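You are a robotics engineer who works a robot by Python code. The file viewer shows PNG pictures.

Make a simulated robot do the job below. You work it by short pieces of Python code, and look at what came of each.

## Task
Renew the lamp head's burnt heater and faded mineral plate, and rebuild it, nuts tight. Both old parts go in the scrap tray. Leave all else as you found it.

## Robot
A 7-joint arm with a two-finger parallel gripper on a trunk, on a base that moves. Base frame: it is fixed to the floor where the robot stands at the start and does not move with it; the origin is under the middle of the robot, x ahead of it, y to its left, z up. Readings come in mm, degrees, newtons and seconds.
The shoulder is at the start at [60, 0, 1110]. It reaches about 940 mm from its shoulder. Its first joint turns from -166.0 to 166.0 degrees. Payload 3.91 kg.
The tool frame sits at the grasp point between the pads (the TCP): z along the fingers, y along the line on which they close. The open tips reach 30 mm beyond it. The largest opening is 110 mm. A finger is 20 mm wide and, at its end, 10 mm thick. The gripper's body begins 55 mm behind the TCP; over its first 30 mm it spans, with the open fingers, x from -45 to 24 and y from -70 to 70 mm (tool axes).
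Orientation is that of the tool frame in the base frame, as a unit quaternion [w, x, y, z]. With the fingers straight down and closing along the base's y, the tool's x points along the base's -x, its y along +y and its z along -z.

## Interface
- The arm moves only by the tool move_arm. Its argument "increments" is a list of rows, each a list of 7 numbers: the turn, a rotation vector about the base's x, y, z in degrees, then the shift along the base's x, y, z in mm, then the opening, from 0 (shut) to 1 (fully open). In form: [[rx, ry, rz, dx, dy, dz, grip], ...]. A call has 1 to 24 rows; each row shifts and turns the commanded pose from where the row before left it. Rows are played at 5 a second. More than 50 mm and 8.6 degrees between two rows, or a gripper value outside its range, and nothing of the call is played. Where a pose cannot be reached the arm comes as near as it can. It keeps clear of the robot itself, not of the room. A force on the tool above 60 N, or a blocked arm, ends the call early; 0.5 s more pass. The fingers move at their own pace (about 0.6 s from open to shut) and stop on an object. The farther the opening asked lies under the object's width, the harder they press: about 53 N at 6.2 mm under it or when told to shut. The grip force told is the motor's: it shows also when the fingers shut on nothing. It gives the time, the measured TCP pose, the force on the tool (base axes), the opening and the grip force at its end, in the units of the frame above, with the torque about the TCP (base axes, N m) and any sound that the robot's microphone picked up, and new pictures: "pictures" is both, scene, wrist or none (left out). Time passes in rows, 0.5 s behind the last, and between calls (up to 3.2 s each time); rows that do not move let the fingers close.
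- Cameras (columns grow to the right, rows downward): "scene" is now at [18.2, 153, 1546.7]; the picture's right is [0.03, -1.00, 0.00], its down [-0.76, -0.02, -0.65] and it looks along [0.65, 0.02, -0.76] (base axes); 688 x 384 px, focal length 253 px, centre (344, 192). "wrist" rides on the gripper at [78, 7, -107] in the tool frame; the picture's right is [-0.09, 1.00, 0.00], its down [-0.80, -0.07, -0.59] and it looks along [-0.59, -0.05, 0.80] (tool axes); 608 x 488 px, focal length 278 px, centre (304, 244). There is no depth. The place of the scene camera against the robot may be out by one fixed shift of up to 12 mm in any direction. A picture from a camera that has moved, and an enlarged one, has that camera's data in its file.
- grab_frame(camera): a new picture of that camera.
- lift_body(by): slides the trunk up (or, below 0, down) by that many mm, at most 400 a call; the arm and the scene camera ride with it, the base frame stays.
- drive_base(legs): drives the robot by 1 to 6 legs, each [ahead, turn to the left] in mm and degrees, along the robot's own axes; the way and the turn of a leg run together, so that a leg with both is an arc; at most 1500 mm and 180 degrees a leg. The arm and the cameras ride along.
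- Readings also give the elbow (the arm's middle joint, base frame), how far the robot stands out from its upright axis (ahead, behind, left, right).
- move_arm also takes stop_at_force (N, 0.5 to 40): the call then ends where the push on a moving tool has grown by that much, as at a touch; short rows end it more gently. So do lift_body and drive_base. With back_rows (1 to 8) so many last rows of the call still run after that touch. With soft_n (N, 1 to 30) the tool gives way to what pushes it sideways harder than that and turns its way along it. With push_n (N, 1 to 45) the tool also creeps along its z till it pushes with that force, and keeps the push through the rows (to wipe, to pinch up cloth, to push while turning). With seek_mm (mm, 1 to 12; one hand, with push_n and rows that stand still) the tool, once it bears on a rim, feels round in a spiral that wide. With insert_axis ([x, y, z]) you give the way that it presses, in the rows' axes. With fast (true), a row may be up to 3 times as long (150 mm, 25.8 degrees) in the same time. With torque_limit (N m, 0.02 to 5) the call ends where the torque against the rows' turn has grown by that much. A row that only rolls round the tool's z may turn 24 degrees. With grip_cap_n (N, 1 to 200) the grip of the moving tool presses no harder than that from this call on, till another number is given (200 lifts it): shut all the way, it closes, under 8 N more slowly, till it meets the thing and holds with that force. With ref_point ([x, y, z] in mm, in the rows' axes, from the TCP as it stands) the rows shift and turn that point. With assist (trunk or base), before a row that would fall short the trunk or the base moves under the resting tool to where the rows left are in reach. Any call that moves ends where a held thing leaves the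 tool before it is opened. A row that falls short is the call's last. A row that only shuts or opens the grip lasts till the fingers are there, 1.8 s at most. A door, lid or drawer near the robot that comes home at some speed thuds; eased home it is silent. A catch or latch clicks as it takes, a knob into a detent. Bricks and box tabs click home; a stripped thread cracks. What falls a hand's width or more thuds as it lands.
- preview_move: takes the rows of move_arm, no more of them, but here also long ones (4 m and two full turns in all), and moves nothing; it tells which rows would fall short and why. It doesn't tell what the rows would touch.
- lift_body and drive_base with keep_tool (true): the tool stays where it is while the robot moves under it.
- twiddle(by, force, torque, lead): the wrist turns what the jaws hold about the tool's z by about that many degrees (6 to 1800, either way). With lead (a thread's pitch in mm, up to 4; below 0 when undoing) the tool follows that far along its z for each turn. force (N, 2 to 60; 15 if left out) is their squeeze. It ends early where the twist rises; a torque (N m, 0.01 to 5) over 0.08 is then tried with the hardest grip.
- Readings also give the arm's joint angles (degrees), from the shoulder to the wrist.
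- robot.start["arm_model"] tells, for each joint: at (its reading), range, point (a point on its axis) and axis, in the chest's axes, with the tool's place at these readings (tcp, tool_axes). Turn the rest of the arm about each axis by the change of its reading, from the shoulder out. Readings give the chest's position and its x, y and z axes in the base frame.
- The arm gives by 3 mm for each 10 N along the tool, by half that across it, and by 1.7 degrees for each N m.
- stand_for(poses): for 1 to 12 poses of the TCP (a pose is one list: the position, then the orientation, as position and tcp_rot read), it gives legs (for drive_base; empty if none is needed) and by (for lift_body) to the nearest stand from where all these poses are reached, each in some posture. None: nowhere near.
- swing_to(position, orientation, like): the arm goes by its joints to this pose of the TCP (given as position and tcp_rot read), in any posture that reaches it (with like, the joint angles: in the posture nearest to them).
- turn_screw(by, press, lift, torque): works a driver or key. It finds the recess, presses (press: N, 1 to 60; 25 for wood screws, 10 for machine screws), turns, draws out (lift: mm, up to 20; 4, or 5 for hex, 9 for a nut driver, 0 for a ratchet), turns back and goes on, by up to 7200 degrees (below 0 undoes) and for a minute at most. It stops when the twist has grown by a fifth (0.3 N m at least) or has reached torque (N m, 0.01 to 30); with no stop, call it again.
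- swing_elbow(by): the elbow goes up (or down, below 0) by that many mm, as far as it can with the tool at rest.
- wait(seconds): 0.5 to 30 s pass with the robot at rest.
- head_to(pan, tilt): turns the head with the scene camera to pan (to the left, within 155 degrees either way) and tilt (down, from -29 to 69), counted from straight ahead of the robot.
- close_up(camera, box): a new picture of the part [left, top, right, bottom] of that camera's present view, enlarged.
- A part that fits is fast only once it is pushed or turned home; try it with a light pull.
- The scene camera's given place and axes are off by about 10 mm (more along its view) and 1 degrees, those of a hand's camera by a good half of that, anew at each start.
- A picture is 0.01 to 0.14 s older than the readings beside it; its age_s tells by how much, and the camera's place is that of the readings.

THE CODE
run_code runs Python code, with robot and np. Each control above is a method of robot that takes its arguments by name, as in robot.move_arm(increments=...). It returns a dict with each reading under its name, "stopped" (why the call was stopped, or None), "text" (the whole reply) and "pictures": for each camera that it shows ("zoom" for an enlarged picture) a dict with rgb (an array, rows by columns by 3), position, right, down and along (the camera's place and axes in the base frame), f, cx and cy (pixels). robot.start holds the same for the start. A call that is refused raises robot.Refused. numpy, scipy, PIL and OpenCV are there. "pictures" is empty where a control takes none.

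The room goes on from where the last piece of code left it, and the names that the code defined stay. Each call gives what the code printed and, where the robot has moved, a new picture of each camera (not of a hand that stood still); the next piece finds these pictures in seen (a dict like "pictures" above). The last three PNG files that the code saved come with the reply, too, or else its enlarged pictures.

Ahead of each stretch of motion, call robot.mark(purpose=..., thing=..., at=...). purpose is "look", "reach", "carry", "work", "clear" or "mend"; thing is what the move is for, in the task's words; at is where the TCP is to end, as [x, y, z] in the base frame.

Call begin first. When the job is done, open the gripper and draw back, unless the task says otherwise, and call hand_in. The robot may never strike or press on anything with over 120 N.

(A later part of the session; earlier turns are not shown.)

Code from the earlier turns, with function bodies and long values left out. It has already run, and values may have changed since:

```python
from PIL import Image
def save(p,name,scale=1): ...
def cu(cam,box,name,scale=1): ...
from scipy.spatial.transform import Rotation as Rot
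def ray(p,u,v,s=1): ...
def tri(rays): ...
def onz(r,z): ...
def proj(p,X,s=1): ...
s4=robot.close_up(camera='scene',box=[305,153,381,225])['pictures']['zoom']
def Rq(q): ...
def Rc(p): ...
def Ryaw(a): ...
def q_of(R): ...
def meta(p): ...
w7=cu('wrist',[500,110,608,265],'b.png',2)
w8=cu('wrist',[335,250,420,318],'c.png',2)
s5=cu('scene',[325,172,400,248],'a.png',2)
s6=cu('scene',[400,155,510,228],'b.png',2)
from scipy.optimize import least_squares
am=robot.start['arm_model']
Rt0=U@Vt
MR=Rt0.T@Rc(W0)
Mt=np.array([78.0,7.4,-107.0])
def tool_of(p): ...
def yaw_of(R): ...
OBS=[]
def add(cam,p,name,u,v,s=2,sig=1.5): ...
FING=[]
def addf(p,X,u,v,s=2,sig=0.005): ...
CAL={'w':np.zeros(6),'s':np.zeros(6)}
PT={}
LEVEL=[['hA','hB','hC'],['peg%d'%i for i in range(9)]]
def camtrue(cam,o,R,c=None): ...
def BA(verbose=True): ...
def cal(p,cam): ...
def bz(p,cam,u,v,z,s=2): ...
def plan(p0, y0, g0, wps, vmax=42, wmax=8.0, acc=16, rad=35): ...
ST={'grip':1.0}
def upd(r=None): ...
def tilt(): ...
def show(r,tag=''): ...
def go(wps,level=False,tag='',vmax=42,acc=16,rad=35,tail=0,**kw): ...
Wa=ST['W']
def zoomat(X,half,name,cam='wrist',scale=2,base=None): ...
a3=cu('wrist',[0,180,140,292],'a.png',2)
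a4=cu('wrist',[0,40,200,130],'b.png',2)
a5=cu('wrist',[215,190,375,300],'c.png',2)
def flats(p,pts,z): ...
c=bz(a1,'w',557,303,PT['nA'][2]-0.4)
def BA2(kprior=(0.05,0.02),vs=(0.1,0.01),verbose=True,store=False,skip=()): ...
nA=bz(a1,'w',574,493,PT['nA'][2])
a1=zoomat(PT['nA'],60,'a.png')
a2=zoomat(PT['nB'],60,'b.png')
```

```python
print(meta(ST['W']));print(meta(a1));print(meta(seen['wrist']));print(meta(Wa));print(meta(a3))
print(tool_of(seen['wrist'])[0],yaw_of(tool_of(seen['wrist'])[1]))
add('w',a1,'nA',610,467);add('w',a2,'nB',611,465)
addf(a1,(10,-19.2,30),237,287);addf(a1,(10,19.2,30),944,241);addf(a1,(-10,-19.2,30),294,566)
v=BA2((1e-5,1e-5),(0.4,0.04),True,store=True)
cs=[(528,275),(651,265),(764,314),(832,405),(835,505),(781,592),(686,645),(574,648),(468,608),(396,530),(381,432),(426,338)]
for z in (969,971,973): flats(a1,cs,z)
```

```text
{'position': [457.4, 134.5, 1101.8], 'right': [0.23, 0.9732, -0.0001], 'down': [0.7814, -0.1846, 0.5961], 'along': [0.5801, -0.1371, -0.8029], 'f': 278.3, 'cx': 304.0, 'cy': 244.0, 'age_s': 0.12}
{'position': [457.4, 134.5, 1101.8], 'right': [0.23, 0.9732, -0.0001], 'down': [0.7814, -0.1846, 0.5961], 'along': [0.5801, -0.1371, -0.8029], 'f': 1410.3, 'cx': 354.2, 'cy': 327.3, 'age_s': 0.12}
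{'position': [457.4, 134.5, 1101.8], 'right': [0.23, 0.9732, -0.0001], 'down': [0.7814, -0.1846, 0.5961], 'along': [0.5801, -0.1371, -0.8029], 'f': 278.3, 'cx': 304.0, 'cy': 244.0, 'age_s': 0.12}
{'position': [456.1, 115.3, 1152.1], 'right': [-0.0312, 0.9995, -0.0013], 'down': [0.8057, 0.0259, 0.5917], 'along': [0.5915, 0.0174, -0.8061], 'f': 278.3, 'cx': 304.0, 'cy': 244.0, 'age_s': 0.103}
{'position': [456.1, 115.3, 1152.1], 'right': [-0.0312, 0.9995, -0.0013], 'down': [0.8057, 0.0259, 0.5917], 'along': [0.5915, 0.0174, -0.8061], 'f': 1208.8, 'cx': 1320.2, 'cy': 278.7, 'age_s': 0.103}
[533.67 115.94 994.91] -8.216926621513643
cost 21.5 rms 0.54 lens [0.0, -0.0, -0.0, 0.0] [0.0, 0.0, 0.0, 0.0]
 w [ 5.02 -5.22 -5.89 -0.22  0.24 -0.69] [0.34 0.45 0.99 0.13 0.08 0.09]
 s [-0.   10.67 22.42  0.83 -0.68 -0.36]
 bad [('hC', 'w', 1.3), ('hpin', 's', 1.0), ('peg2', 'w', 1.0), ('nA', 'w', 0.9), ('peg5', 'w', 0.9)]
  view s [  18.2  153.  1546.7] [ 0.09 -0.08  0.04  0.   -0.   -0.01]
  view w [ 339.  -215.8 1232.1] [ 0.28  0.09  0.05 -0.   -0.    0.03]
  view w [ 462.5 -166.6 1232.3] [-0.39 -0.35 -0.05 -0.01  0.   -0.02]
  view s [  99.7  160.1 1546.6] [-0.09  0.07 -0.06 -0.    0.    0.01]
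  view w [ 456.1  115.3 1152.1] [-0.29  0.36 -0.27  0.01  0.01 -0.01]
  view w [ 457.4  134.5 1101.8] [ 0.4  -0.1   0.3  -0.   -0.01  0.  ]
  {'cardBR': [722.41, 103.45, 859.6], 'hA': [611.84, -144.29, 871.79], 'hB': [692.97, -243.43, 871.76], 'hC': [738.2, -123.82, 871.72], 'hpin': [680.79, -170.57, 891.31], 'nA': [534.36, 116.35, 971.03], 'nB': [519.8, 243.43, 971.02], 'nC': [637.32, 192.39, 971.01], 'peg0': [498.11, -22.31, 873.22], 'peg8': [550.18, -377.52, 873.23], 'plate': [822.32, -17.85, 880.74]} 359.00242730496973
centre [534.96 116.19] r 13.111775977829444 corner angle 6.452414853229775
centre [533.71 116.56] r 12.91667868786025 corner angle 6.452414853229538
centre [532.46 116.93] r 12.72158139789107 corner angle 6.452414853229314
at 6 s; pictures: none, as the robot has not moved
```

```python
def mv(rows,tag='',**kw):
    rows=[[float(x) for x in q] for q in rows]
    for q in rows: q[6]=q[6]/110
    r=robot.move_arm(increments=rows,pictures='wrist',**kw)
    ST['grip']=rows[-1][6];upd(r);show(r,tag);return r
robot.mark(purpose='work',thing='nut (near right)',at=[534.2,116.4,993.5])
r=mv([[0,0,-0.3,0.5,0.45,-1.3,32],[0,0,0,0,0,0,0]])
r=mv([[0,0,1.5,0,0,0,0]]*2+[[0,0,0,0,0,0,0]]*2)
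a1=zoomat(PT['nA'],60,'a.png')
```

```text
p [535.52 115.08 995.08] yaw -8.86 tilt [0.05 0.05] read [534.0, 117.4, 994.7] F [-0.2, 0.3, 3.5] T [-0.01, 0.02, -0.03] w 22.5 gf 53.7 stop None t 6.3
    ["joints allow a turn about the tool's z of: [210.0, -260.0]"]
 p [535.99 117.34 994.66] yaw -5.98 tilt [0.09 0.1 ] read [533.9, 117.5, 994.7] F [-0.3, -0.2, 1.8] T [-0.04, 0.01, -0.08] w 22.5 gf 53.0 stop None t 7.2
    ['mean force: [-0.34, -0.6, 3.13]', "joints allow a turn about the tool's z of: [210.0, -250.0]"]
at 7 s; pictures: scene, wrist, a.png
```

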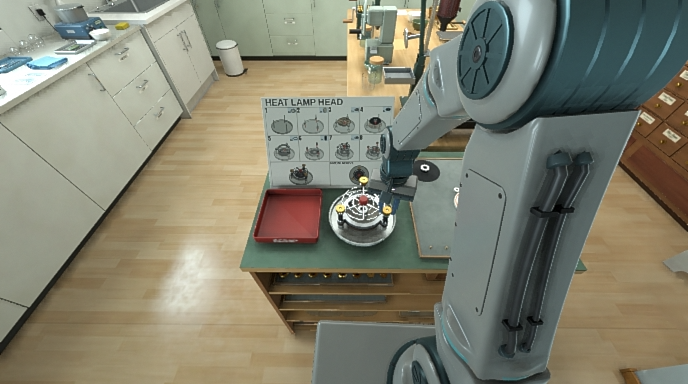

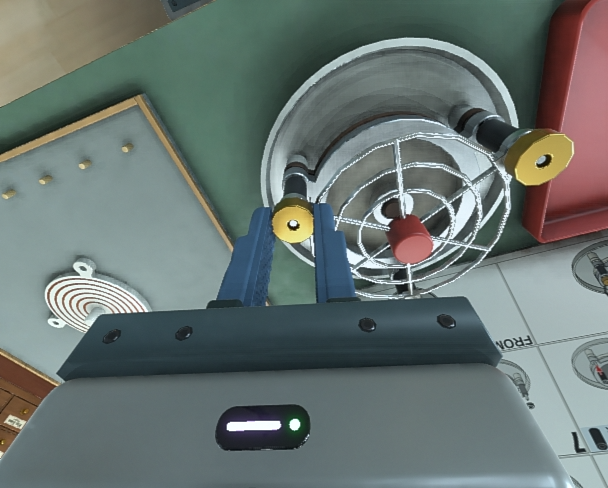

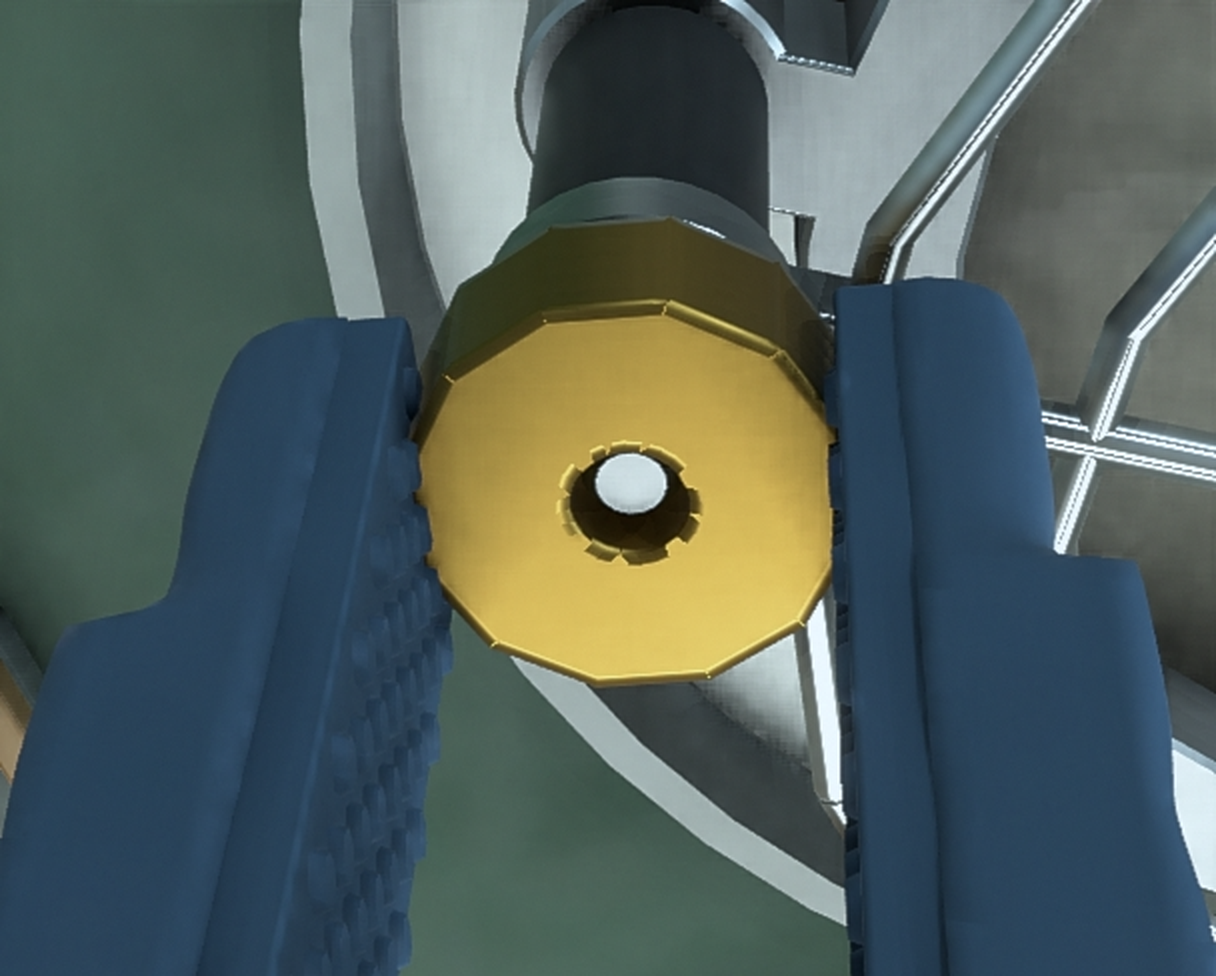

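```python
cs=[(541,313),(666,299),(780,349),(807,626),(711,681),(596,686),(490,646),(444,377)]
flats(a1,cs,971)
add3=(a1,630,503)
def intool(p,u,v,zt,s=2):
    # ray in tool frame, cut at tool z = zt
    o,R=camtrue('w',Mt,MR);d=R@[(u/s-p['cx'])/p['f'],(v/s-p['cy'])/p['f'],1]
    return o+d*(zt-o[2])/d[2]
for zt in (22,23,24,25): 
    X=np.array([intool(a1,u,v,zt+0.4) for u,v in cs]);A=np.c_[2*X[:,:2],np.ones(len(X))];c=np.linalg.lstsq(A,(X[:,:2]**2).sum(1),rcond=None)[0]
    print(zt,intool(a1,630,503,zt),c[:2],np.linalg.norm(X[:,:2]-c[:2],axis=1).mean())
print(r['text'])
def fk(j):
    T=np.eye(4)
    for a,p,d in zip(am['axis'],am['point'],np.array(j)-am['at']):
        a=np.array(a)/np.linalg.norm(a);R=Rot.from_rotvec(np.radians(d)*a).as_matrix();M=np.eye(4);M[:3,:3]=R;M[:3,3]=np.array(p)-R@p;T=T@M
    return T[:3,:3]@am['tcp']+T[:3,3],T[:3,:3]@Rt0
CH=np.array([100.0,6.1,1110.0]);CR=Rot.from_euler('z',7.0,degrees=True).as_matrix()
def fkb(r):
    p,R=fk(r['joint angles']);return CH+CR@p+[0,0,55-r['trunk travel left (down, up)'][1]],CR@R
p,R=fkb(r);print(p,yaw_of(R))
```

```text
centre [535.65 117.47] r 12.931325870571925 corner angle 9.717639024636552
22 [ 1.54  0.16 22.  ] [1.21 0.24] 12.796500853431008
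23 [ 0.9   0.06 23.  ] [0.57 0.15] 12.894164841196151
24 [ 0.26 -0.04 24.  ] [-0.07  0.05] 12.991828828961292
25 [-0.39 -0.14 25.  ] [-0.71 -0.05] 13.089492816726437
clock: 7.2
position: [533.9, 117.5, 994.7]
tcp_rot: [0.001, 0.053, 0.999, -0.001]
force: [-0.3, -0.2, 1.8]
mean force: [-0.34, -0.6, 3.13]
ft_torque: [-0.04, 0.01, -0.08]
gripper_width: 22.5
grasp_force: 53.0
joint angles: [-10.6, 17.8, -2.5, 126.0, 1.1, 36.1, 20.5]
elbow: [306.8, 58.2, 1460.9]
joints allow a turn about the tool's z of: [210.0, -250.0]
trunk travel left (down, up): [-555.0, 55.0]
robot x, y, heading: [99.3, 2.0, 6.9]
stands out: [497.0, 257.0, 258.0, 258.0]
chest position: [98.5, 5.5, 1110.1]
chest axes: [[0.9925, 0.1219, 0.0002], [-0.1219, 0.9925, -0.0001], [-0.0002, 0.0, 1.0]]
head pan, tilt: [1.8, 49.7]
[535.4  116.44 995.33] -6.173599528939134
at 7 s; pictures: none, as the robot has not moved
```

```python
def tw(**kw):
    r=robot.twiddle(**kw);upd(r);show(r);p,R=fkb(r);print('   fk',p,'%.2f'%yaw_of(R));ST['grip']=r['gripper_width']/110;return r
robot.move_arm.__doc__
r=tw(by=-720,force=15,torque=0.3,lead=-1.0)
a1=zoomat(PT['nA'],60,'a.png')
```

```text
p [533.62 118.37 996.68] yaw 175.18 tilt [-0.24 -0.31] read [534.0, 116.9, 996.8] F [1.2, -0.2, -0.1] T [0.0, -0.01, -0.01] w 36.5 gf 0.1 stop None t 52.9
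    ['mean force: [-0.39, -0.26, 0.08]', 'fingers rolled: -720.0', 'strokes: 5']
   fk [534.51 116.7  997.57] 175.19
at 53 s; pictures: scene, wrist, a.png
```

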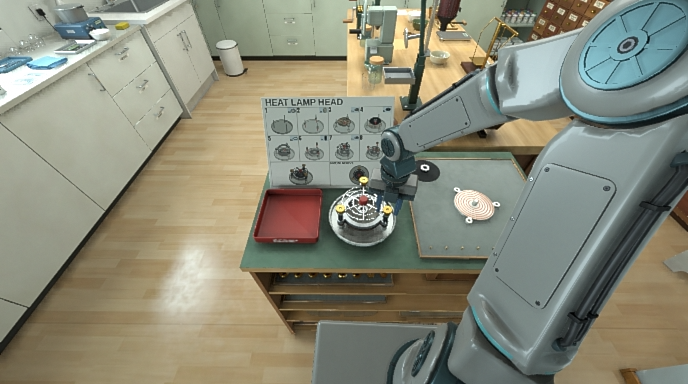

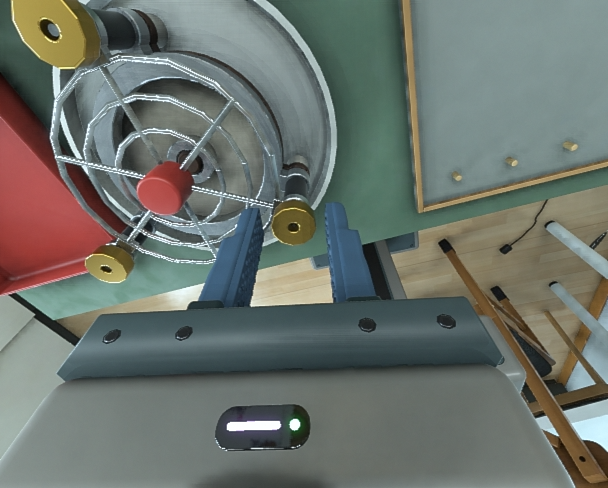

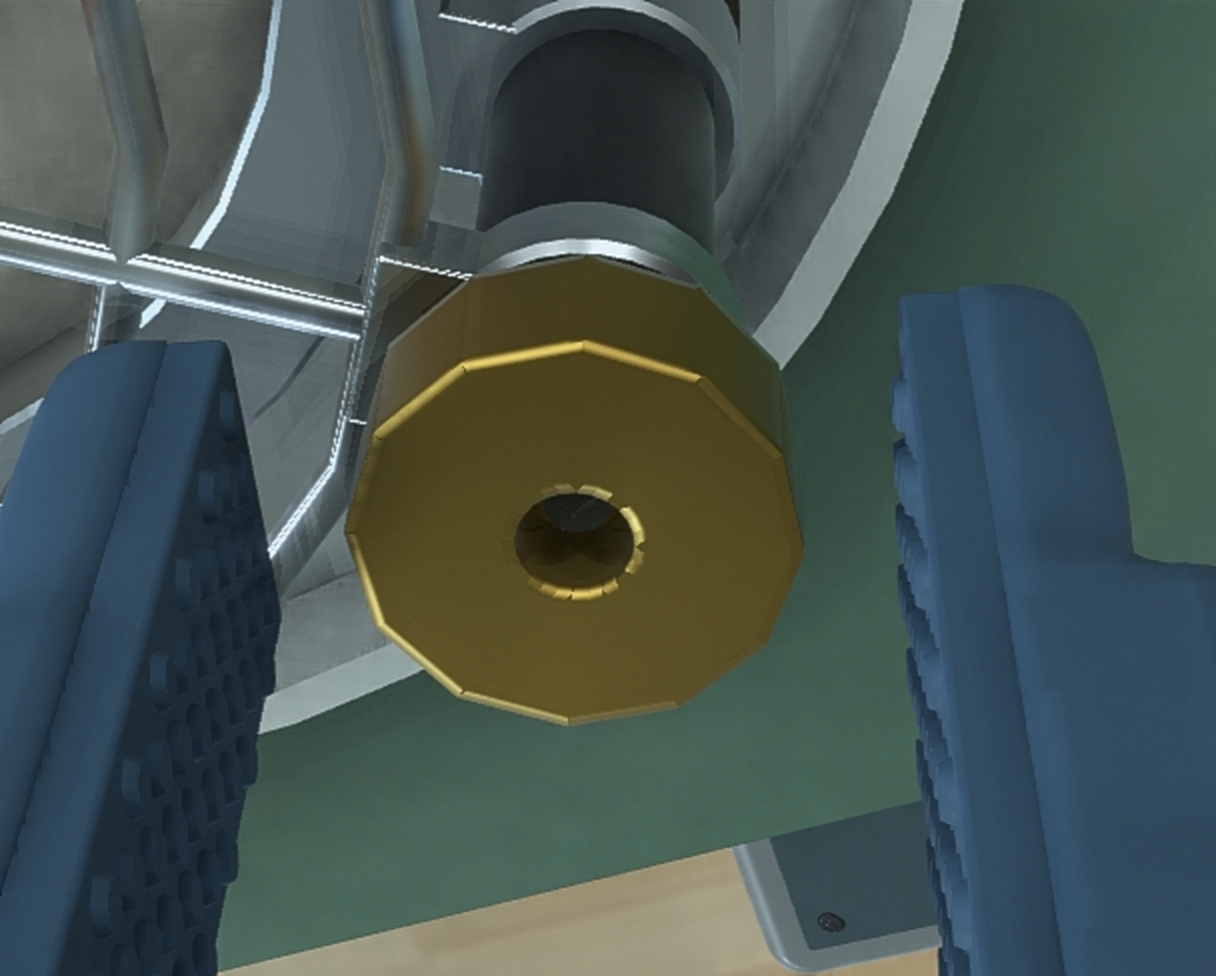

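```python
def circ(X):
    X=np.array(X);A=np.c_[2*X[:,:2],np.ones(len(X))];c=np.linalg.lstsq(A,(X[:,:2]**2).sum(1),rcond=None)[0]
    return c[:2],np.linalg.norm(X[:,:2]-c[:2],axis=1).mean()
cs=[(583,340),(702,373),(785,452),(804,547),(769,643),(679,709),(569,726),(459,695),(377,628),(345,532),(373,436),(462,364)]
for zt in (22,23,24,25): print(zt,intool(a1,575,543,zt),circ([intool(a1,u,v,zt+0.4) for u,v in cs]))
# stud top: lower edge of the flat
for zt in (26,27,28,29,30): print(zt,intool(a1,575,531,zt),intool(add3[0],631,513,zt-2))
print(r['text'])
```

```text
22 [-0.1  0.2 22. ] (array([-0.32,  0.24]), np.float64(12.79318033791485))
23 [-0.76  0.11 23.  ] (array([-0.98,  0.14]), np.float64(12.890818983221886))
24 [-1.41  0.01 24.  ] (array([-1.63,  0.04]), np.float64(12.988457628528929))
25 [-2.06 -0.09 25.  ] (array([-2.28, -0.05]), np.float64(13.086096273835969))
26 [-1.9  -0.11 26.  ] [-0.41 -0.05 24.  ]
27 [-2.55 -0.21 27.  ] [-1.06 -0.15 25.  ]
28 [-3.2  -0.31 28.  ] [-1.7  -0.25 26.  ]
29 [-3.84 -0.4  29.  ] [-2.35 -0.35 27.  ]
30 [-4.49 -0.5  30.  ] [-2.99 -0.45 28.  ]
clock: 52.9
position: [534.0, 116.9, 996.8]
tcp_rot: [-0.003, 0.999, -0.042, -0.004]
force: [1.2, -0.2, -0.1]
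mean force: [-0.39, -0.26, 0.08]
ft_torque: [0.0, -0.01, -0.01]
gripper_width: 36.5
grasp_force: 0.1
joint angles: [32.5, 24.3, 47.7, 125.8, -27.1, 40.8, -134.4]
elbow: [332.9, -38.6, 1442.9]
trunk travel left (down, up): [-555.0, 55.0]
robot x, y, heading: [99.3, 2.0, 6.9]
stands out: [547.0, 257.0, 258.0, 258.0]
chest position: [98.7, 5.5, 1110.1]
chest axes: [[0.9925, 0.122, 0.0], [-0.122, 0.9925, -0.0001], [0.0, 0.0001, 1.0]]
head pan, tilt: [1.8, 49.7]
fingers rolled: -720.0
strokes: 5
at 53 s; pictures: none, as the robot has not moved
```

```python
import datetime
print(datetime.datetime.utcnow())
r=tw(by=-1800,force=15,torque=0.3,lead=-1.1)
a1=zoomat(ST['p']-[0,0,24],60,'a.png')
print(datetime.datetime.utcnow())
```

```text
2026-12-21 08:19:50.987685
 p [ 534.25  117.45 1004.07] yaw -134.56 tilt [ 0.2  -0.56] read [535.5, 116.8, 1002.4] F [0.0, -0.5, -0.2] T [0.01, 0.0, 0.04] w 22.8 gf 8.9 stop it has come off its thread and is still held t 81.5
    ['fingers rolled: -410.0', 'strokes: 3', 'stopped: it has come off its thread and is still held']
   fk [ 535.01  117.08 1003.79] -134.68
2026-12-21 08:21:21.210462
at 81 s; pictures: scene, wrist, a.png
```

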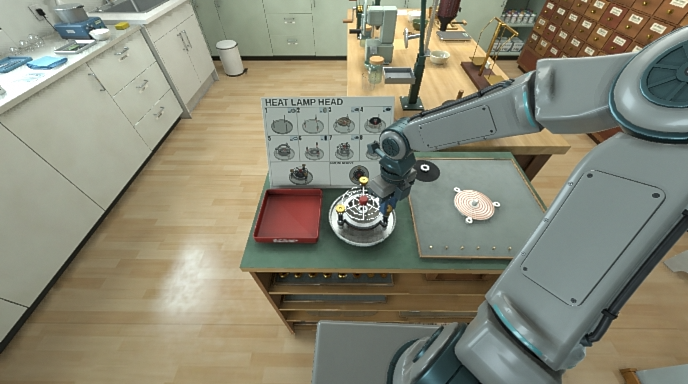

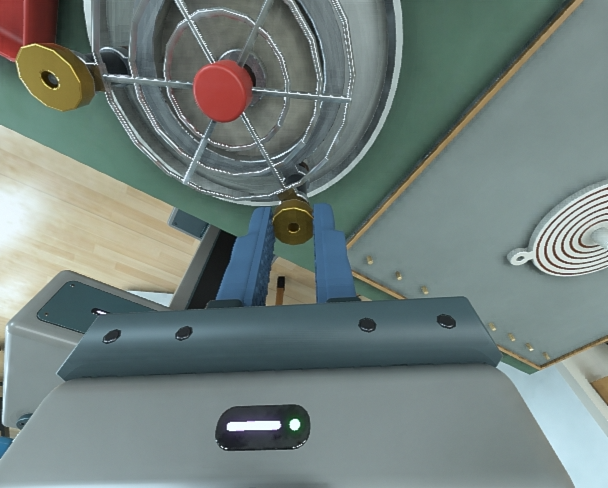

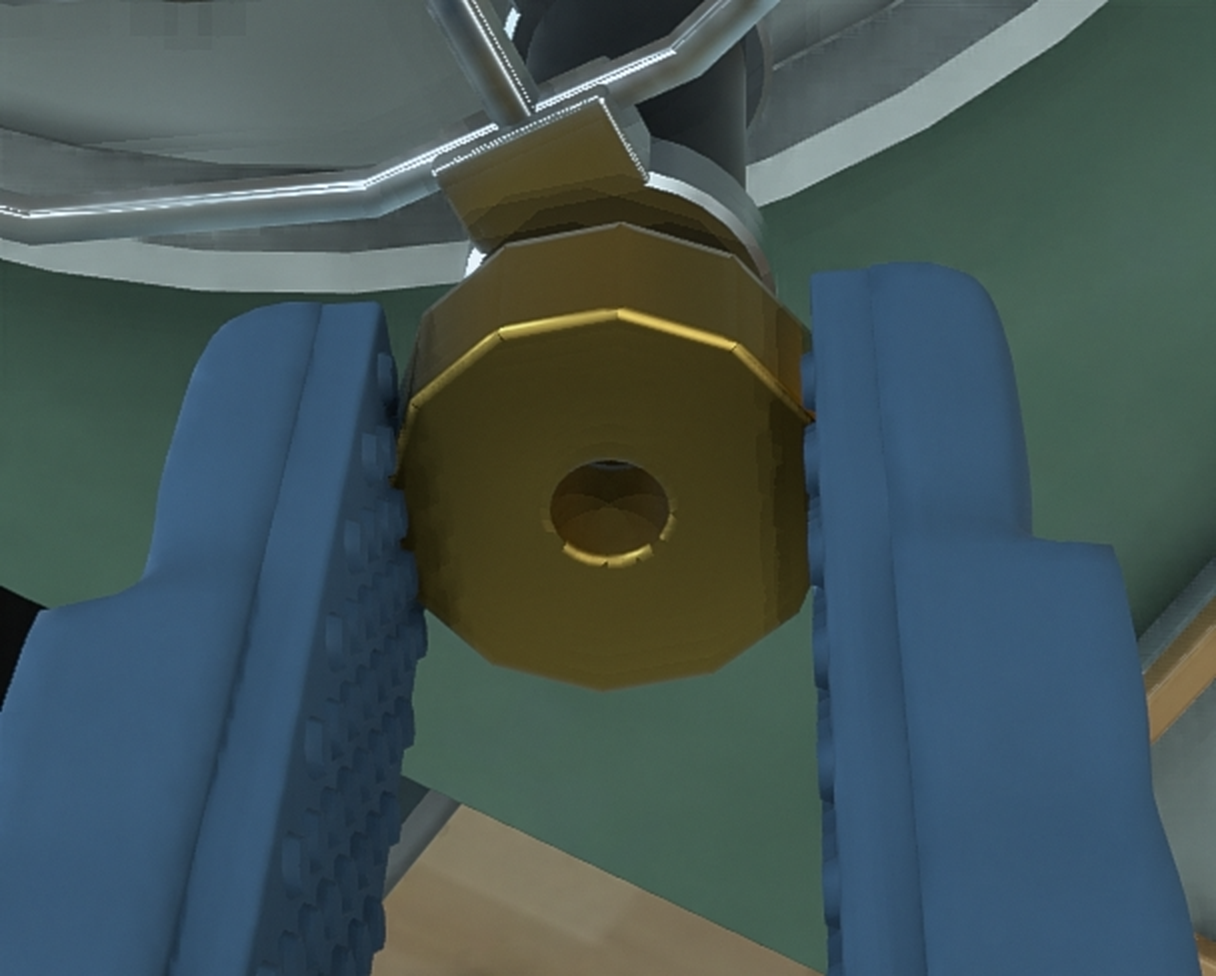

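```python
print(r['text'])
print('nut in tool',intool(a1,609,509,24))
LOG=[]
def rv(R0,R1): return np.degrees(Rot.from_matrix(R1@R0.T).as_rotvec())
def upd(r,rows=None,contact=False):
    p=r['pictures'].get('wrist') if r['pictures'] else None
    if p is None: p=robot.grab_frame(camera='wrist')['pictures']['wrist']
    pc,Rcm=tool_of(p);pr,Rr=np.array(r['position']),Rq(r['tcp_rot']);pf,Rf=fkb(r)
    F=np.array(r.get('mean force',r['force']))
    if rows is None or r['stopped']:
        C=(pc+pr)/2;R=Rcm;V=25.;VR=1.
    else:
        C=ST['p']+np.array(rows)[:,3:6].sum(0);R=ST['R']
        for q in rows: R=Rot.from_rotvec(np.radians(q[:3])).as_matrix()@R
        V=ST['V']+0.2**2;VR=ST['VR']+0.04**2
    LOG.append(dict(C=C.copy(),R=R.copy(),free=not(rows is None or r['stopped']),pc=pc,pr=pr,pf=pf,rc=rv(R,Rcm),rr=rv(R,Rr),rf=rv(R,Rf),j=r['joint angles'],F=F))
    m=(pc+pr+(pf-ST.get('fb',np.array([0.2,-0.2,1.0]))))/3;Vm=0.45**2
    K=V/(V+Vm);ST['p']=C+K*(m-C);ST['V']=V*(1-K)
    mr=(rv(R,Rcm)+rv(R,Rr)+rv(R,Rf))/3;K=VR/(VR+0.1**2);ST['R']=Rot.from_rotvec(np.radians(K*mr)).as_matrix()@R;ST['VR']=VR*(1-K)
    y=yaw_of(ST['R']);ST['yaw']=y+360*round((ST['yawc']-y)/360) if 'yawc' in ST else y
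    ST['W']=p;ST['r']=r
    return ST['p']
def show(r,tag=''):
    L=LOG[-1]
    print(tag,'p',ST['p'],'yaw %.2f'%ST['yaw'],'tilt',tilt()[:2],'| F',r.get('mean force',r['force']),'T',r['ft_torque'],'w',r['gripper_width'],'gf',r['grasp_force'],'stop',r['stopped'],'t',r['clock'])
    print('     dev cam',L['pc']-L['C'],'read',L['pr']-L['C'],'fk',L['pf']-L['C'],'rot',L['rc'],L['rr'],L['rf'],'j',r['joint angles'],'elb',r['elbow'],r['trunk travel left (down, up)'][1])
    ex=[l for l in r['text'].split('\n') if l.split(':')[0] not in ('clock','position','tcp_rot','force','mean force','ft_torque','gripper_width','grasp_force','joint angles','elbow','trunk travel left (down, up)','robot x, y, heading','stands out','chest position','chest axes','head pan, tilt','stopped',"joints allow a turn about the tool's z of")]
    if ex: print('    ',ex)
def play(rows,tag='',**kw):
    assert len(rows)<=24,len(rows)
    r=robot.move_arm(increments=rows,pictures='wrist',**kw)
    ST['yawc']=ST['yaw']+sum(q[2] for q in rows)
    ST['grip']=rows[-1][6];upd(r,None if ('push_n' in kw or 'soft_n' in kw) else rows);show(r,tag);return r
def go(wps,level=False,tag='',vmax=44,acc=16,rad=35,tail=0,wmax=8.3,**kw):
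    rows=plan(ST['p'],ST['yaw'],ST['grip'],[(p,y,g/110) for p,y,g in wps],vmax=vmax,wmax=wmax,acc=acc,rad=rad)
    if level:
        t=tilt()
        for q in rows: q[0]+=float(t[0]/len(rows));q[1]+=float(t[1]/len(rows))
    rows+=[[0,0,0,0,0,0,rows[-1][6]]]*tail
    return play(rows,tag,**kw)
def mv(rows,tag='',**kw):
    rows=[[float(x) for x in q] for q in rows]
    for q in rows: q[6]=q[6]/110
    return play(rows,tag,**kw)
def tw(**kw):
    r=robot.twiddle(**kw);ST['yawc']=-r['joint angles'][6]-r['joint angles'][0]*0+20;upd(r);show(r);ST['grip']=r['gripper_width']/110;return r
def fix(p):
    # wrist picture with the filtered pose in place of the noisy one
    q=dict(p);R=ST['R']@MR;q.update(position=ST['p']+ST['R']@Mt,right=R[:,0],down=R[:,1],along=R[:,2]);return q
def zoomat(X,half,name,cam='wrist',scale=2):
    p=fix(ST['W']) if cam=='wrist' else robot.grab_frame(camera='scene')['pictures']['scene']
    u,v=proj(cal(p,cam[0]),X);H,Wd=p['rgb'].shape[:2];hv=half*H/Wd
    u=np.clip(u,half,Wd-half);v=np.clip(v,hv,H-hv)
    q=robot.close_up(camera=cam,box=[float(u-half),float(v-hv),float(u+half),float(v+hv)])['pictures']['zoom']
    if name: save(q,name,scale)
    return fix(q) if cam=='wrist' else q
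ST['yawc']=225;upd(r);show(r)
def M(u,v): 
    return np.array([464+0.145*u+0.989*v,10-0.989*u+0.145*v])
NP=[M(45,245),M(85,245),M(125,245)]
p=ST['p'];ST['grip']=0
robot.mark(purpose='carry',thing='nut (near right)',at=[*NP[0],898])
r=go([([p[0],p[1],1030],222,0),([640,48,1015],150,0),([*NP[0],935],98,0),([*NP[0],912],98,0)],level=True,grip_cap_n=20,rad=25)
```

```text
clock: 81.5
position: [535.5, 116.8, 1002.4]
tcp_rot: [-0.001, 0.923, 0.385, -0.005]
force: [0.0, -0.5, -0.2]
ft_torque: [0.01, 0.0, 0.04]
gripper_width: 22.8
grasp_force: 8.9
joint angles: [46.7, 35.0, 68.5, 125.2, -43.8, 50.4, -168.9]
elbow: [357.1, -106.2, 1412.4]
trunk travel left (down, up): [-555.0, 55.0]
robot x, y, heading: [99.3, 1.9, 6.9]
stands out: [538.0, 257.0, 258.0, 258.0]
chest position: [98.7, 5.4, 1109.9]
chest axes: [[0.9925, 0.122, -0.0001], [-0.122, 0.9925, 0.0], [0.0001, 0.0, 1.0]]
head pan, tilt: [1.8, 49.7]
fingers rolled: -410.0
strokes: 3
stopped: it has come off its thread and is still held
nut in tool [-1.17  0.01 24.  ]
 p [ 534.86  117.18 1003.09] yaw 225.35 tilt [ 0.18 -0.56] | F [0.0, -0.5, -0.2] T [0.01, 0.0, 0.04] w 22.8 gf 8.9 stop it has come off its thread and is still held t 81.5
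     dev cam [-0.62  0.32  0.83] read [ 0.62 -0.32 -0.83] fk [ 0.14 -0.04  0.55] rot [0. 0. 0.] [ 0.08  0.01 -0.16] [-0.03 -0.01 -0.12] j [46.7, 35.0, 68.5, 125.2, -43.8, 50.4, -168.9] elb [357.1, -106.2, 1412.4] 55.0
     ['fingers rolled: -410.0', 'strokes: 3']
 p [712.68   1.58 911.77] yaw 98.09 tilt [-0.3   0.49] | F [-0.3, 0.7, -1.0] T [0.01, -0.02, -0.01] w 22.6 gf 16.1 stop None t 85.7
     dev cam [-0.12  2.04  0.62] read [-0.63  0.68 -0.7 ] fk [ 0.1   0.15 -0.18] rot [ 0.08 -0.    0.24] [ 0.04 -0.04  0.11] [0.22 0.15 0.15] j [30.0, 48.9, 31.4, 94.3, -32.5, 45.8, -75.5] elb [451.0, -88.1, 1334.9] 55.0
at 86 s; pictures: scene, wrist
```

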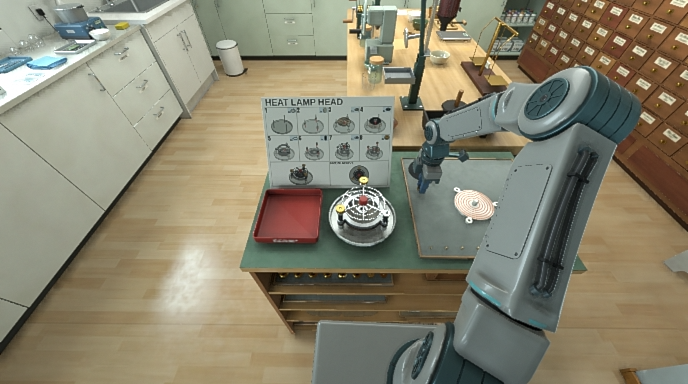

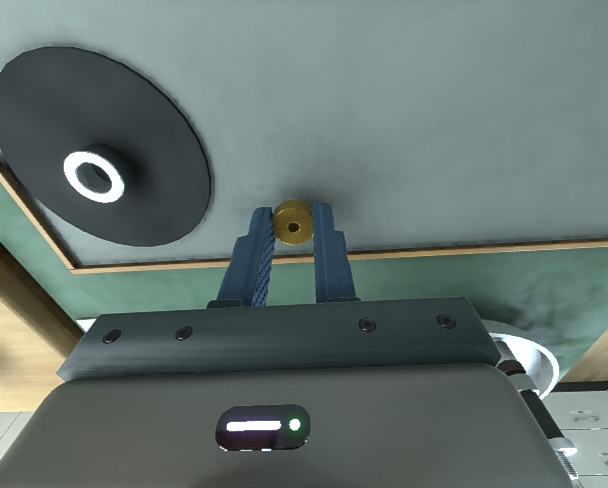

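```python
def levelrows(rows):
    R0=ST['R'];y=ST['yaw'];e=Rot.from_matrix(Ryaw(y).T@R0).as_rotvec();n=len(rows);Rp=R0
    w=np.cumsum([max(np.linalg.norm(q[3:6]),abs(q[2])*5,1e-3) for q in rows]);w=w/w[-1]
    out=[]
    for q,s in zip(rows,w):
        y+=q[2];Rn=Ryaw(y)@Rot.from_rotvec(e*(1-s)).as_matrix()
        out.append([*map(float,rv(Rp,Rn)),*q[3:]]);Rp=Rn
    return out
def go(wps,level=True,tag='',vmax=44,acc=16,rad=35,tail=0,wmax=8.3,**kw):
    rows=plan(ST['p'],ST['yaw'],ST['grip'],[(p,y,g/110) for p,y,g in wps],vmax=vmax,wmax=wmax,acc=acc,rad=rad)
    if level: rows=levelrows(rows)
    rows+=[[0,0,0,0,0,0,rows[-1][6]]]*tail
    return play(rows,tag,**kw)
pl1=zoomat(PT['plate'],60,'a.png')
rows=levelrows([[0,0,0,0,0,-4.5,0]]*2)+[[0,0,0,0,0,-2,0]]*6
r=play(rows,stop_at_force=3)
```

```text
p [712.63   0.25 902.88] yaw 98.07 tilt [0.21 0.02] | F [-0.5, -0.1, 0.4] T [0.0, 0.04, -0.02] w 22.6 gf 15.1 stop stopped in row 4: the force on the tool changed by as much as was asked; the commanded pose now lies on the row's line, as far along as the tool got t 87.0
     dev cam [-0.03 -0.15 -0.02] read [0.03 0.15 0.02] fk [ 0.98 -0.2   1.01] rot [0. 0. 0.] [ 0.08  0.04 -0.14] [ 0.02  0.06 -0.13] j [29.2, 49.7, 30.5, 93.9, -33.1, 45.7, -74.9] elb [455.4, -85.7, 1331.0] 55.0
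     ["stopped in row 4: the force on the tool changed by as much as was asked; the commanded pose now lies on the row's line, as far along as the tool got"]
at 87 s; pictures: scene, wrist, a.png
```

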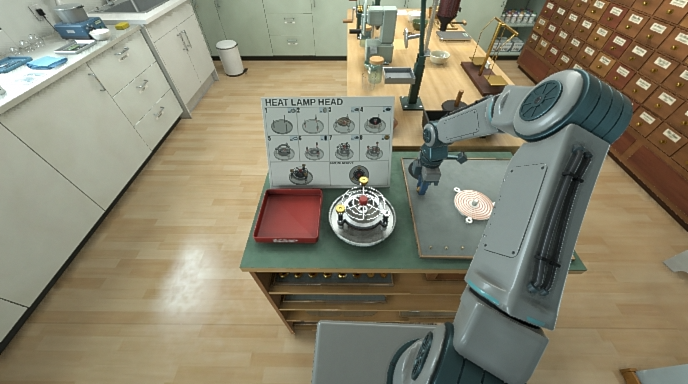

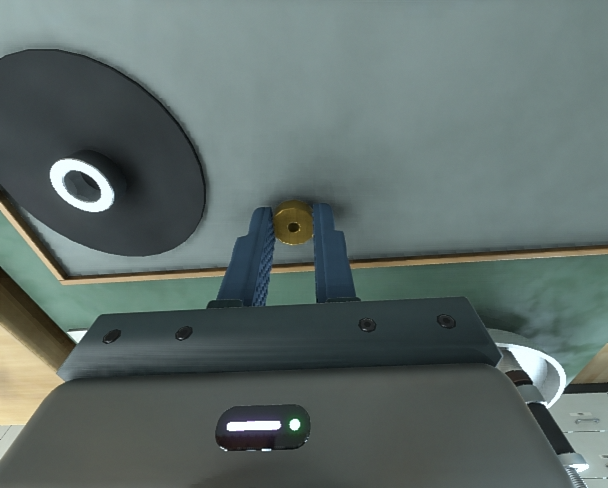

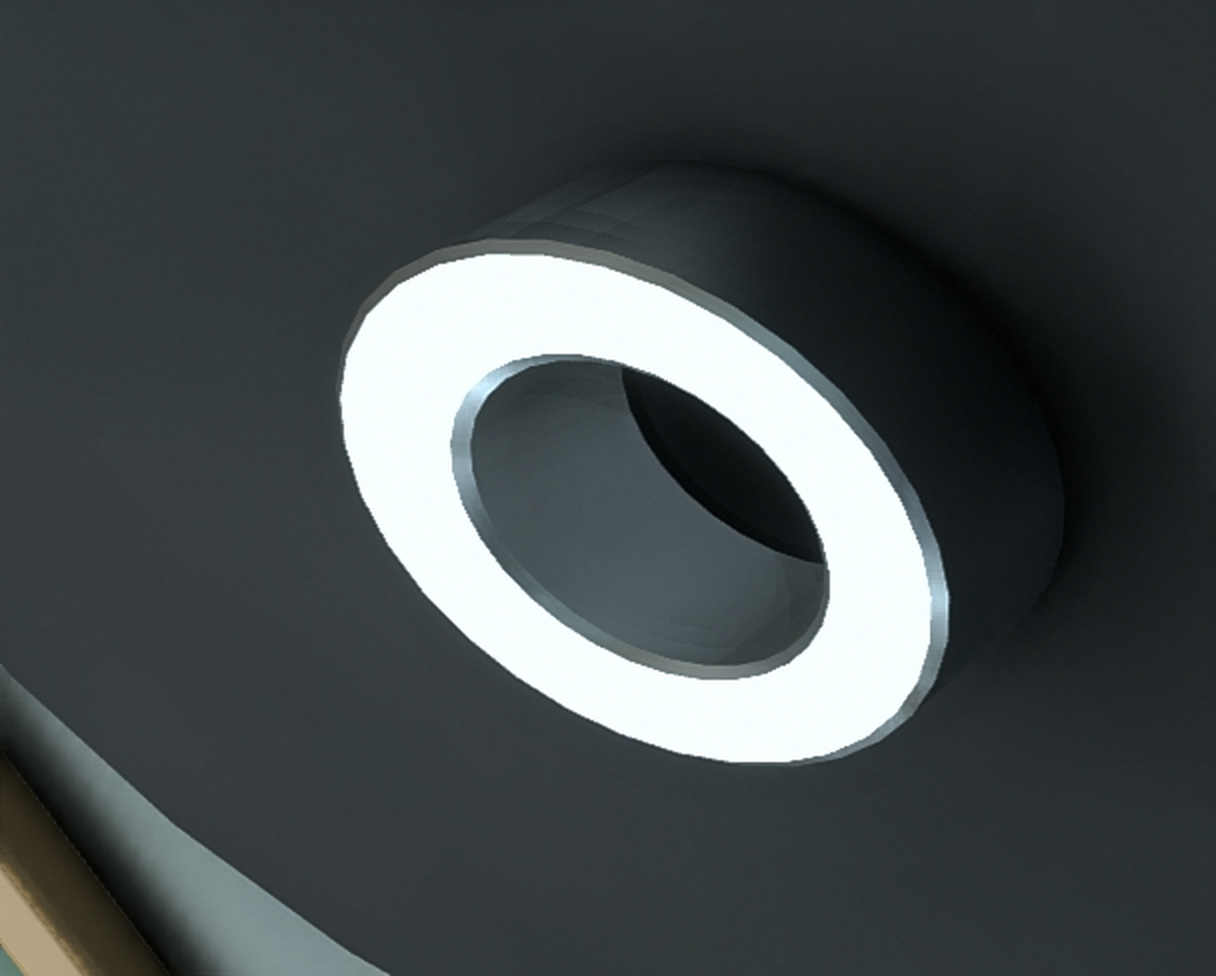

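```python
import cv2
from scipy import ndimage as ndi
def rayc(p,u,v,s=1,cam='w'): return ray(cal(p,cam),u,v,s)
def edgefit(p,c,z,r0,cam='w',band=1.5,pol=0,n=90,angs=None,draw=None,chan=None,fixr=None):
    # fit a horizontal circle at height z to the strongest edge near radius r0
    q=cal(p,cam);g=p['rgb'].astype(float);g=g.mean(2) if chan is None else g@np.array(chan,float);g=ndi.gaussian_filter(g,0.8)
    H,W=g.shape;c=np.array(c[:2],float);rr=r0
    for it in range(3):
        pts=[]
        for a in (np.linspace(0,2*np.pi,n,endpoint=False) if angs is None else np.radians(angs)):
            rs=np.linspace(rr-band,rr+band,61);X=np.c_[c[0]+rs*np.cos(a),c[1]+rs*np.sin(a),np.full(61,z)]
            d=X-q['position'];zz=d@q['along'];u=q['cx']+q['f']*(d@q['right'])/zz-0.5;v=q['cy']+q['f']*(d@q['down'])/zz-0.5
            if u.min()<1 or v.min()<1 or u.max()>W-2 or v.max()>H-2: continue
            pr=ndi.map_coordinates(g,[v,u],order=3,prefilter=False);dg=np.gradient(pr);dg=np.abs(dg) if pol==0 else dg*pol
            i=int(np.argmax(dg[2:-2]))+2
            if dg[i]*60/(2*band)>4: pts.append(X[i,:2])
        pts=np.array(pts)
        fun=(lambda x:np.linalg.norm(pts-x[:2],axis=1)-x[2]) if fixr is None else (lambda x:np.linalg.norm(pts-x[:2],axis=1)-fixr+0*x[2])
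        s=least_squares(fun,[*c,rr],loss='cauchy',f_scale=0.12);c=s.x[:2];rr=s.x[2] if fixr is None else fixr
        band=max(band*0.6,0.5)
    e=np.abs(s.fun)
    if draw is not None:
        for P_ in pts: cv2.circle(draw,tuple(int(round(t*16)) for t in proj(q,[*P_,z],2)-0.5),24,(255,0,0),-1,cv2.LINE_AA,4)
    return np.r_[c,z],rr,int((e<0.25).sum()),len(e)
def big(p): return np.array(Image.fromarray(p['rgb']).resize((p['rgb'].shape[1]*2,p['rgb'].shape[0]*2),Image.LANCZOS))
pl2=zoomat(PT['plate'],60,None);pl3=zoomat(np.r_[PT['plate'][:2],866],130,None)
for z in (879,881,883,885):
    c0=bz(pl1,'w',641,516,z)
    A=edgefit(pl1,c0,z,14,pol=-1,band=2);B=edgefit(pl2,A[0],z,A[1],pol=-1,band=2);print(A,B,bz(w8,'w',570,621,z),bz(s6,'s',373,131,z))
im=big(pl3)
for z in (863,866,869,872):
    print(edgefit(pl3,B[0],z,54,pol=1,band=5,draw=im if z==866 else None))
Image.fromarray(im).save('a.png')
n1=zoomat(ST['p']-[0,0,30],60,'b.png')
s7=zoomat(ST['p']-[0,0,30],30,'c.png',cam='scene')
```

```text
(array([822.59, -15.09, 879.  ]), np.float64(14.50248386331242), 90, 90) (array([822.7 , -16.19, 879.  ]), np.float64(14.50063205795182), 90, 90) [824.51 -16.63 879.  ] [824.23 -18.46 879.  ]
(array([821.  , -16.08, 881.  ]), np.float64(14.296706916522027), 90, 90) (array([821.03, -17.24, 881.  ]), np.float64(14.282398440430631), 90, 90) [822.42 -17.45 881.  ] [821.99 -17.9  881.  ]
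(array([819.41, -17.08, 883.  ]), np.float64(14.090997601114015), 90, 90) (array([819.35, -18.28, 883.  ]), np.float64(14.064188029571907), 90, 90) [820.34 -18.27 883.  ] [819.76 -17.34 883.  ]
(array([817.83, -18.07, 885.  ]), np.float64(13.88479356817063), 90, 90) (array([817.68, -19.33, 885.  ]), np.float64(13.845624802775923), 90, 90) [818.25 -19.09 885.  ] [817.53 -16.78 885.  ]
(array([818.5 , -16.25, 863.  ]), np.float64(56.190149183389124), 15, 37)
(array([821.41, -17.53, 866.  ]), np.float64(58.05797073106326), 41, 54)
(array([819.16, -18.93, 869.  ]), np.float64(56.84619408686279), 42, 54)
(array([816.9 , -20.33, 872.  ]), np.float64(55.648224461021286), 42, 54)
at 87 s; pictures: a.png, b.png, c.png
```

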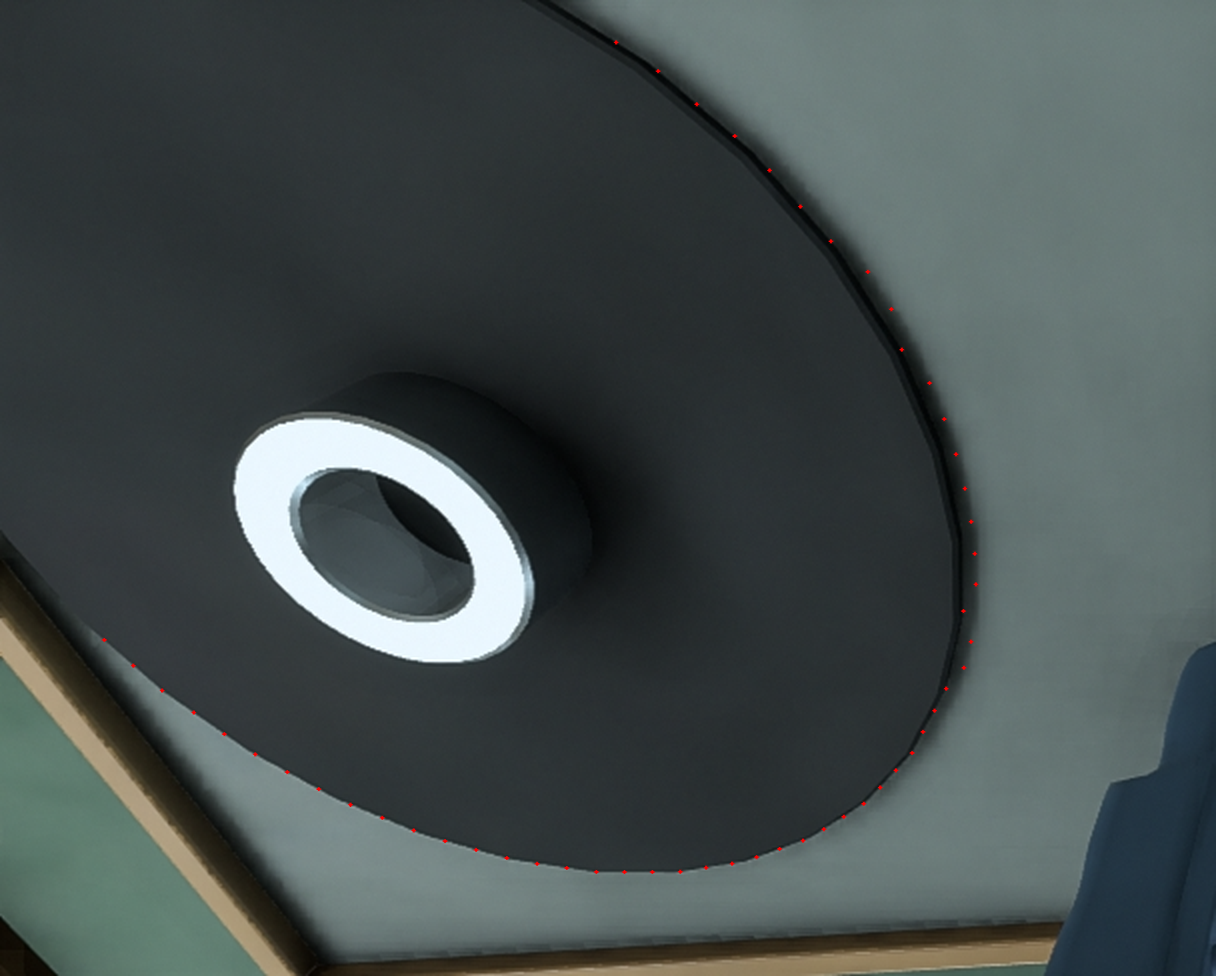

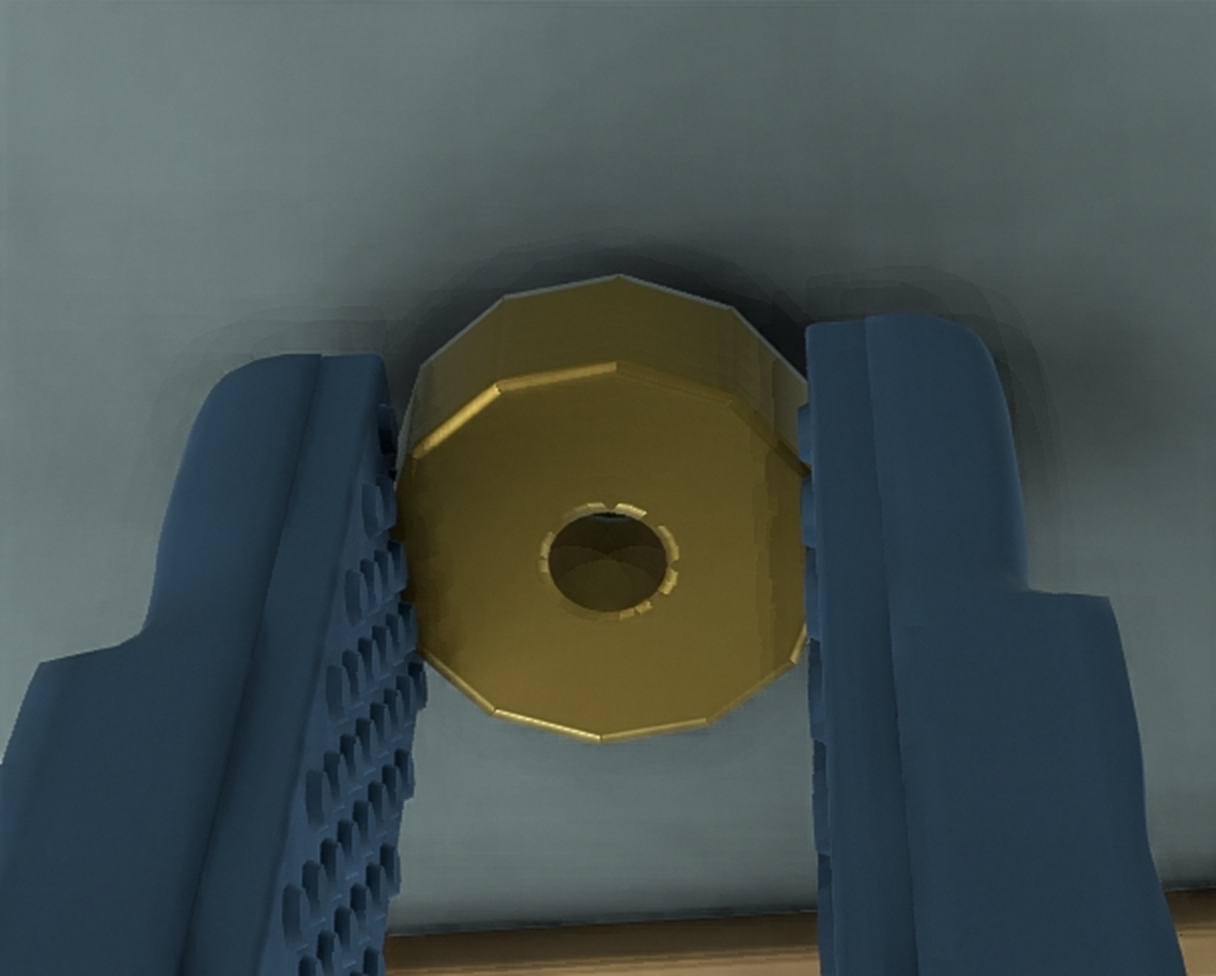

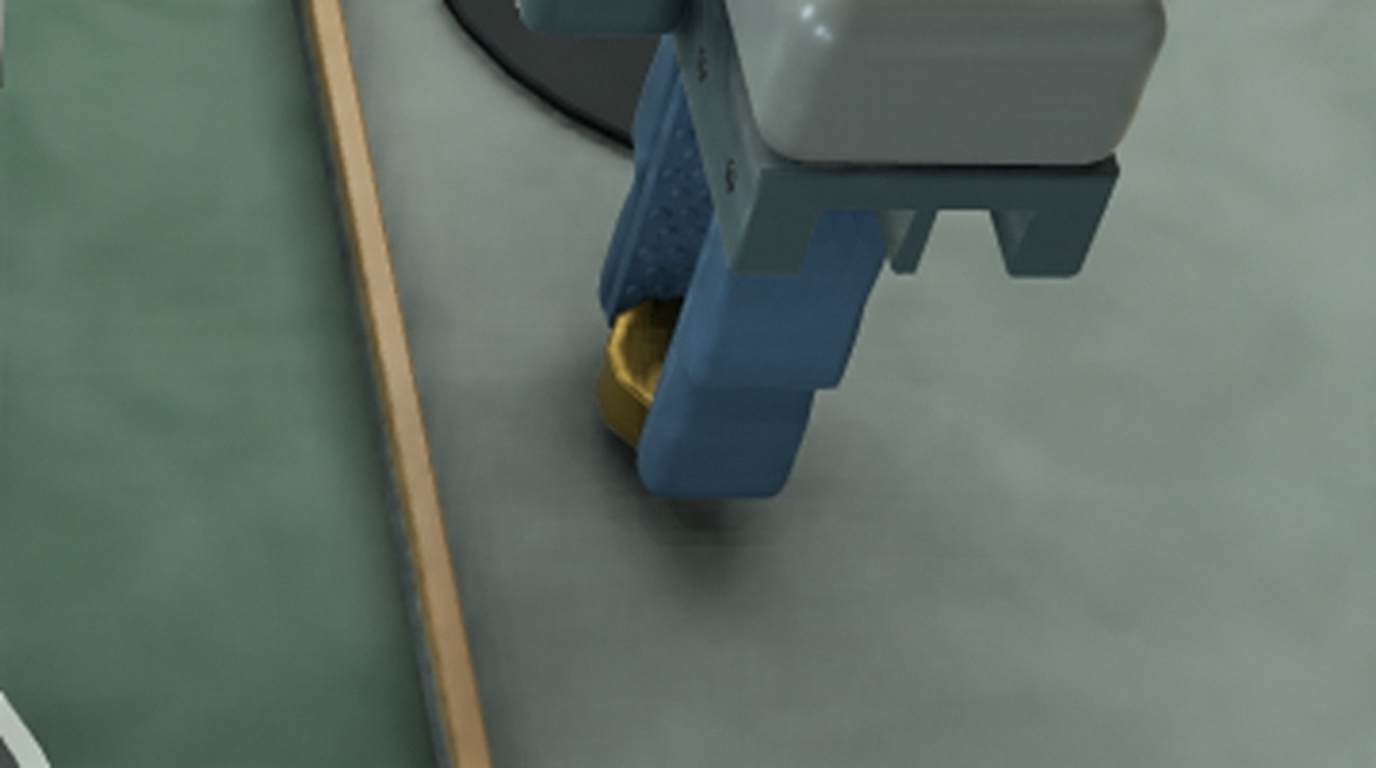

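```python
r=mv([[0,0,0,0,0,-1,0]]*6,stop_at_force=4)
```

```text
p [712.47   0.62 902.68] yaw 98.10 tilt [ 0.16 -0.07] | F [-0.4, -1.2, 1.9] T [-0.01, 0.03, -0.03] w 22.6 gf 16.1 stop stopped in row 4: the force on the tool changed by as much as was asked; the commanded pose now lies on the row's line, as far along as the tool got t 88.3
     dev cam [-0.04 -0.14 -0.01] read [0.04 0.14 0.01] fk [0.25 0.9  0.36] rot [0. 0. 0.] [ 0.07 -0.03 -0.13] [ 0.14  0.17 -0.03] j [29.2, 49.8, 30.6, 93.9, -33.0, 45.8, -75.0] elb [454.4, -87.8, 1330.0] 55.0
     ["stopped in row 4: the force on the tool changed by as much as was asked; the commanded pose now lies on the row's line, as far along as the tool got"]
at 88 s; pictures: scene, wrist
```

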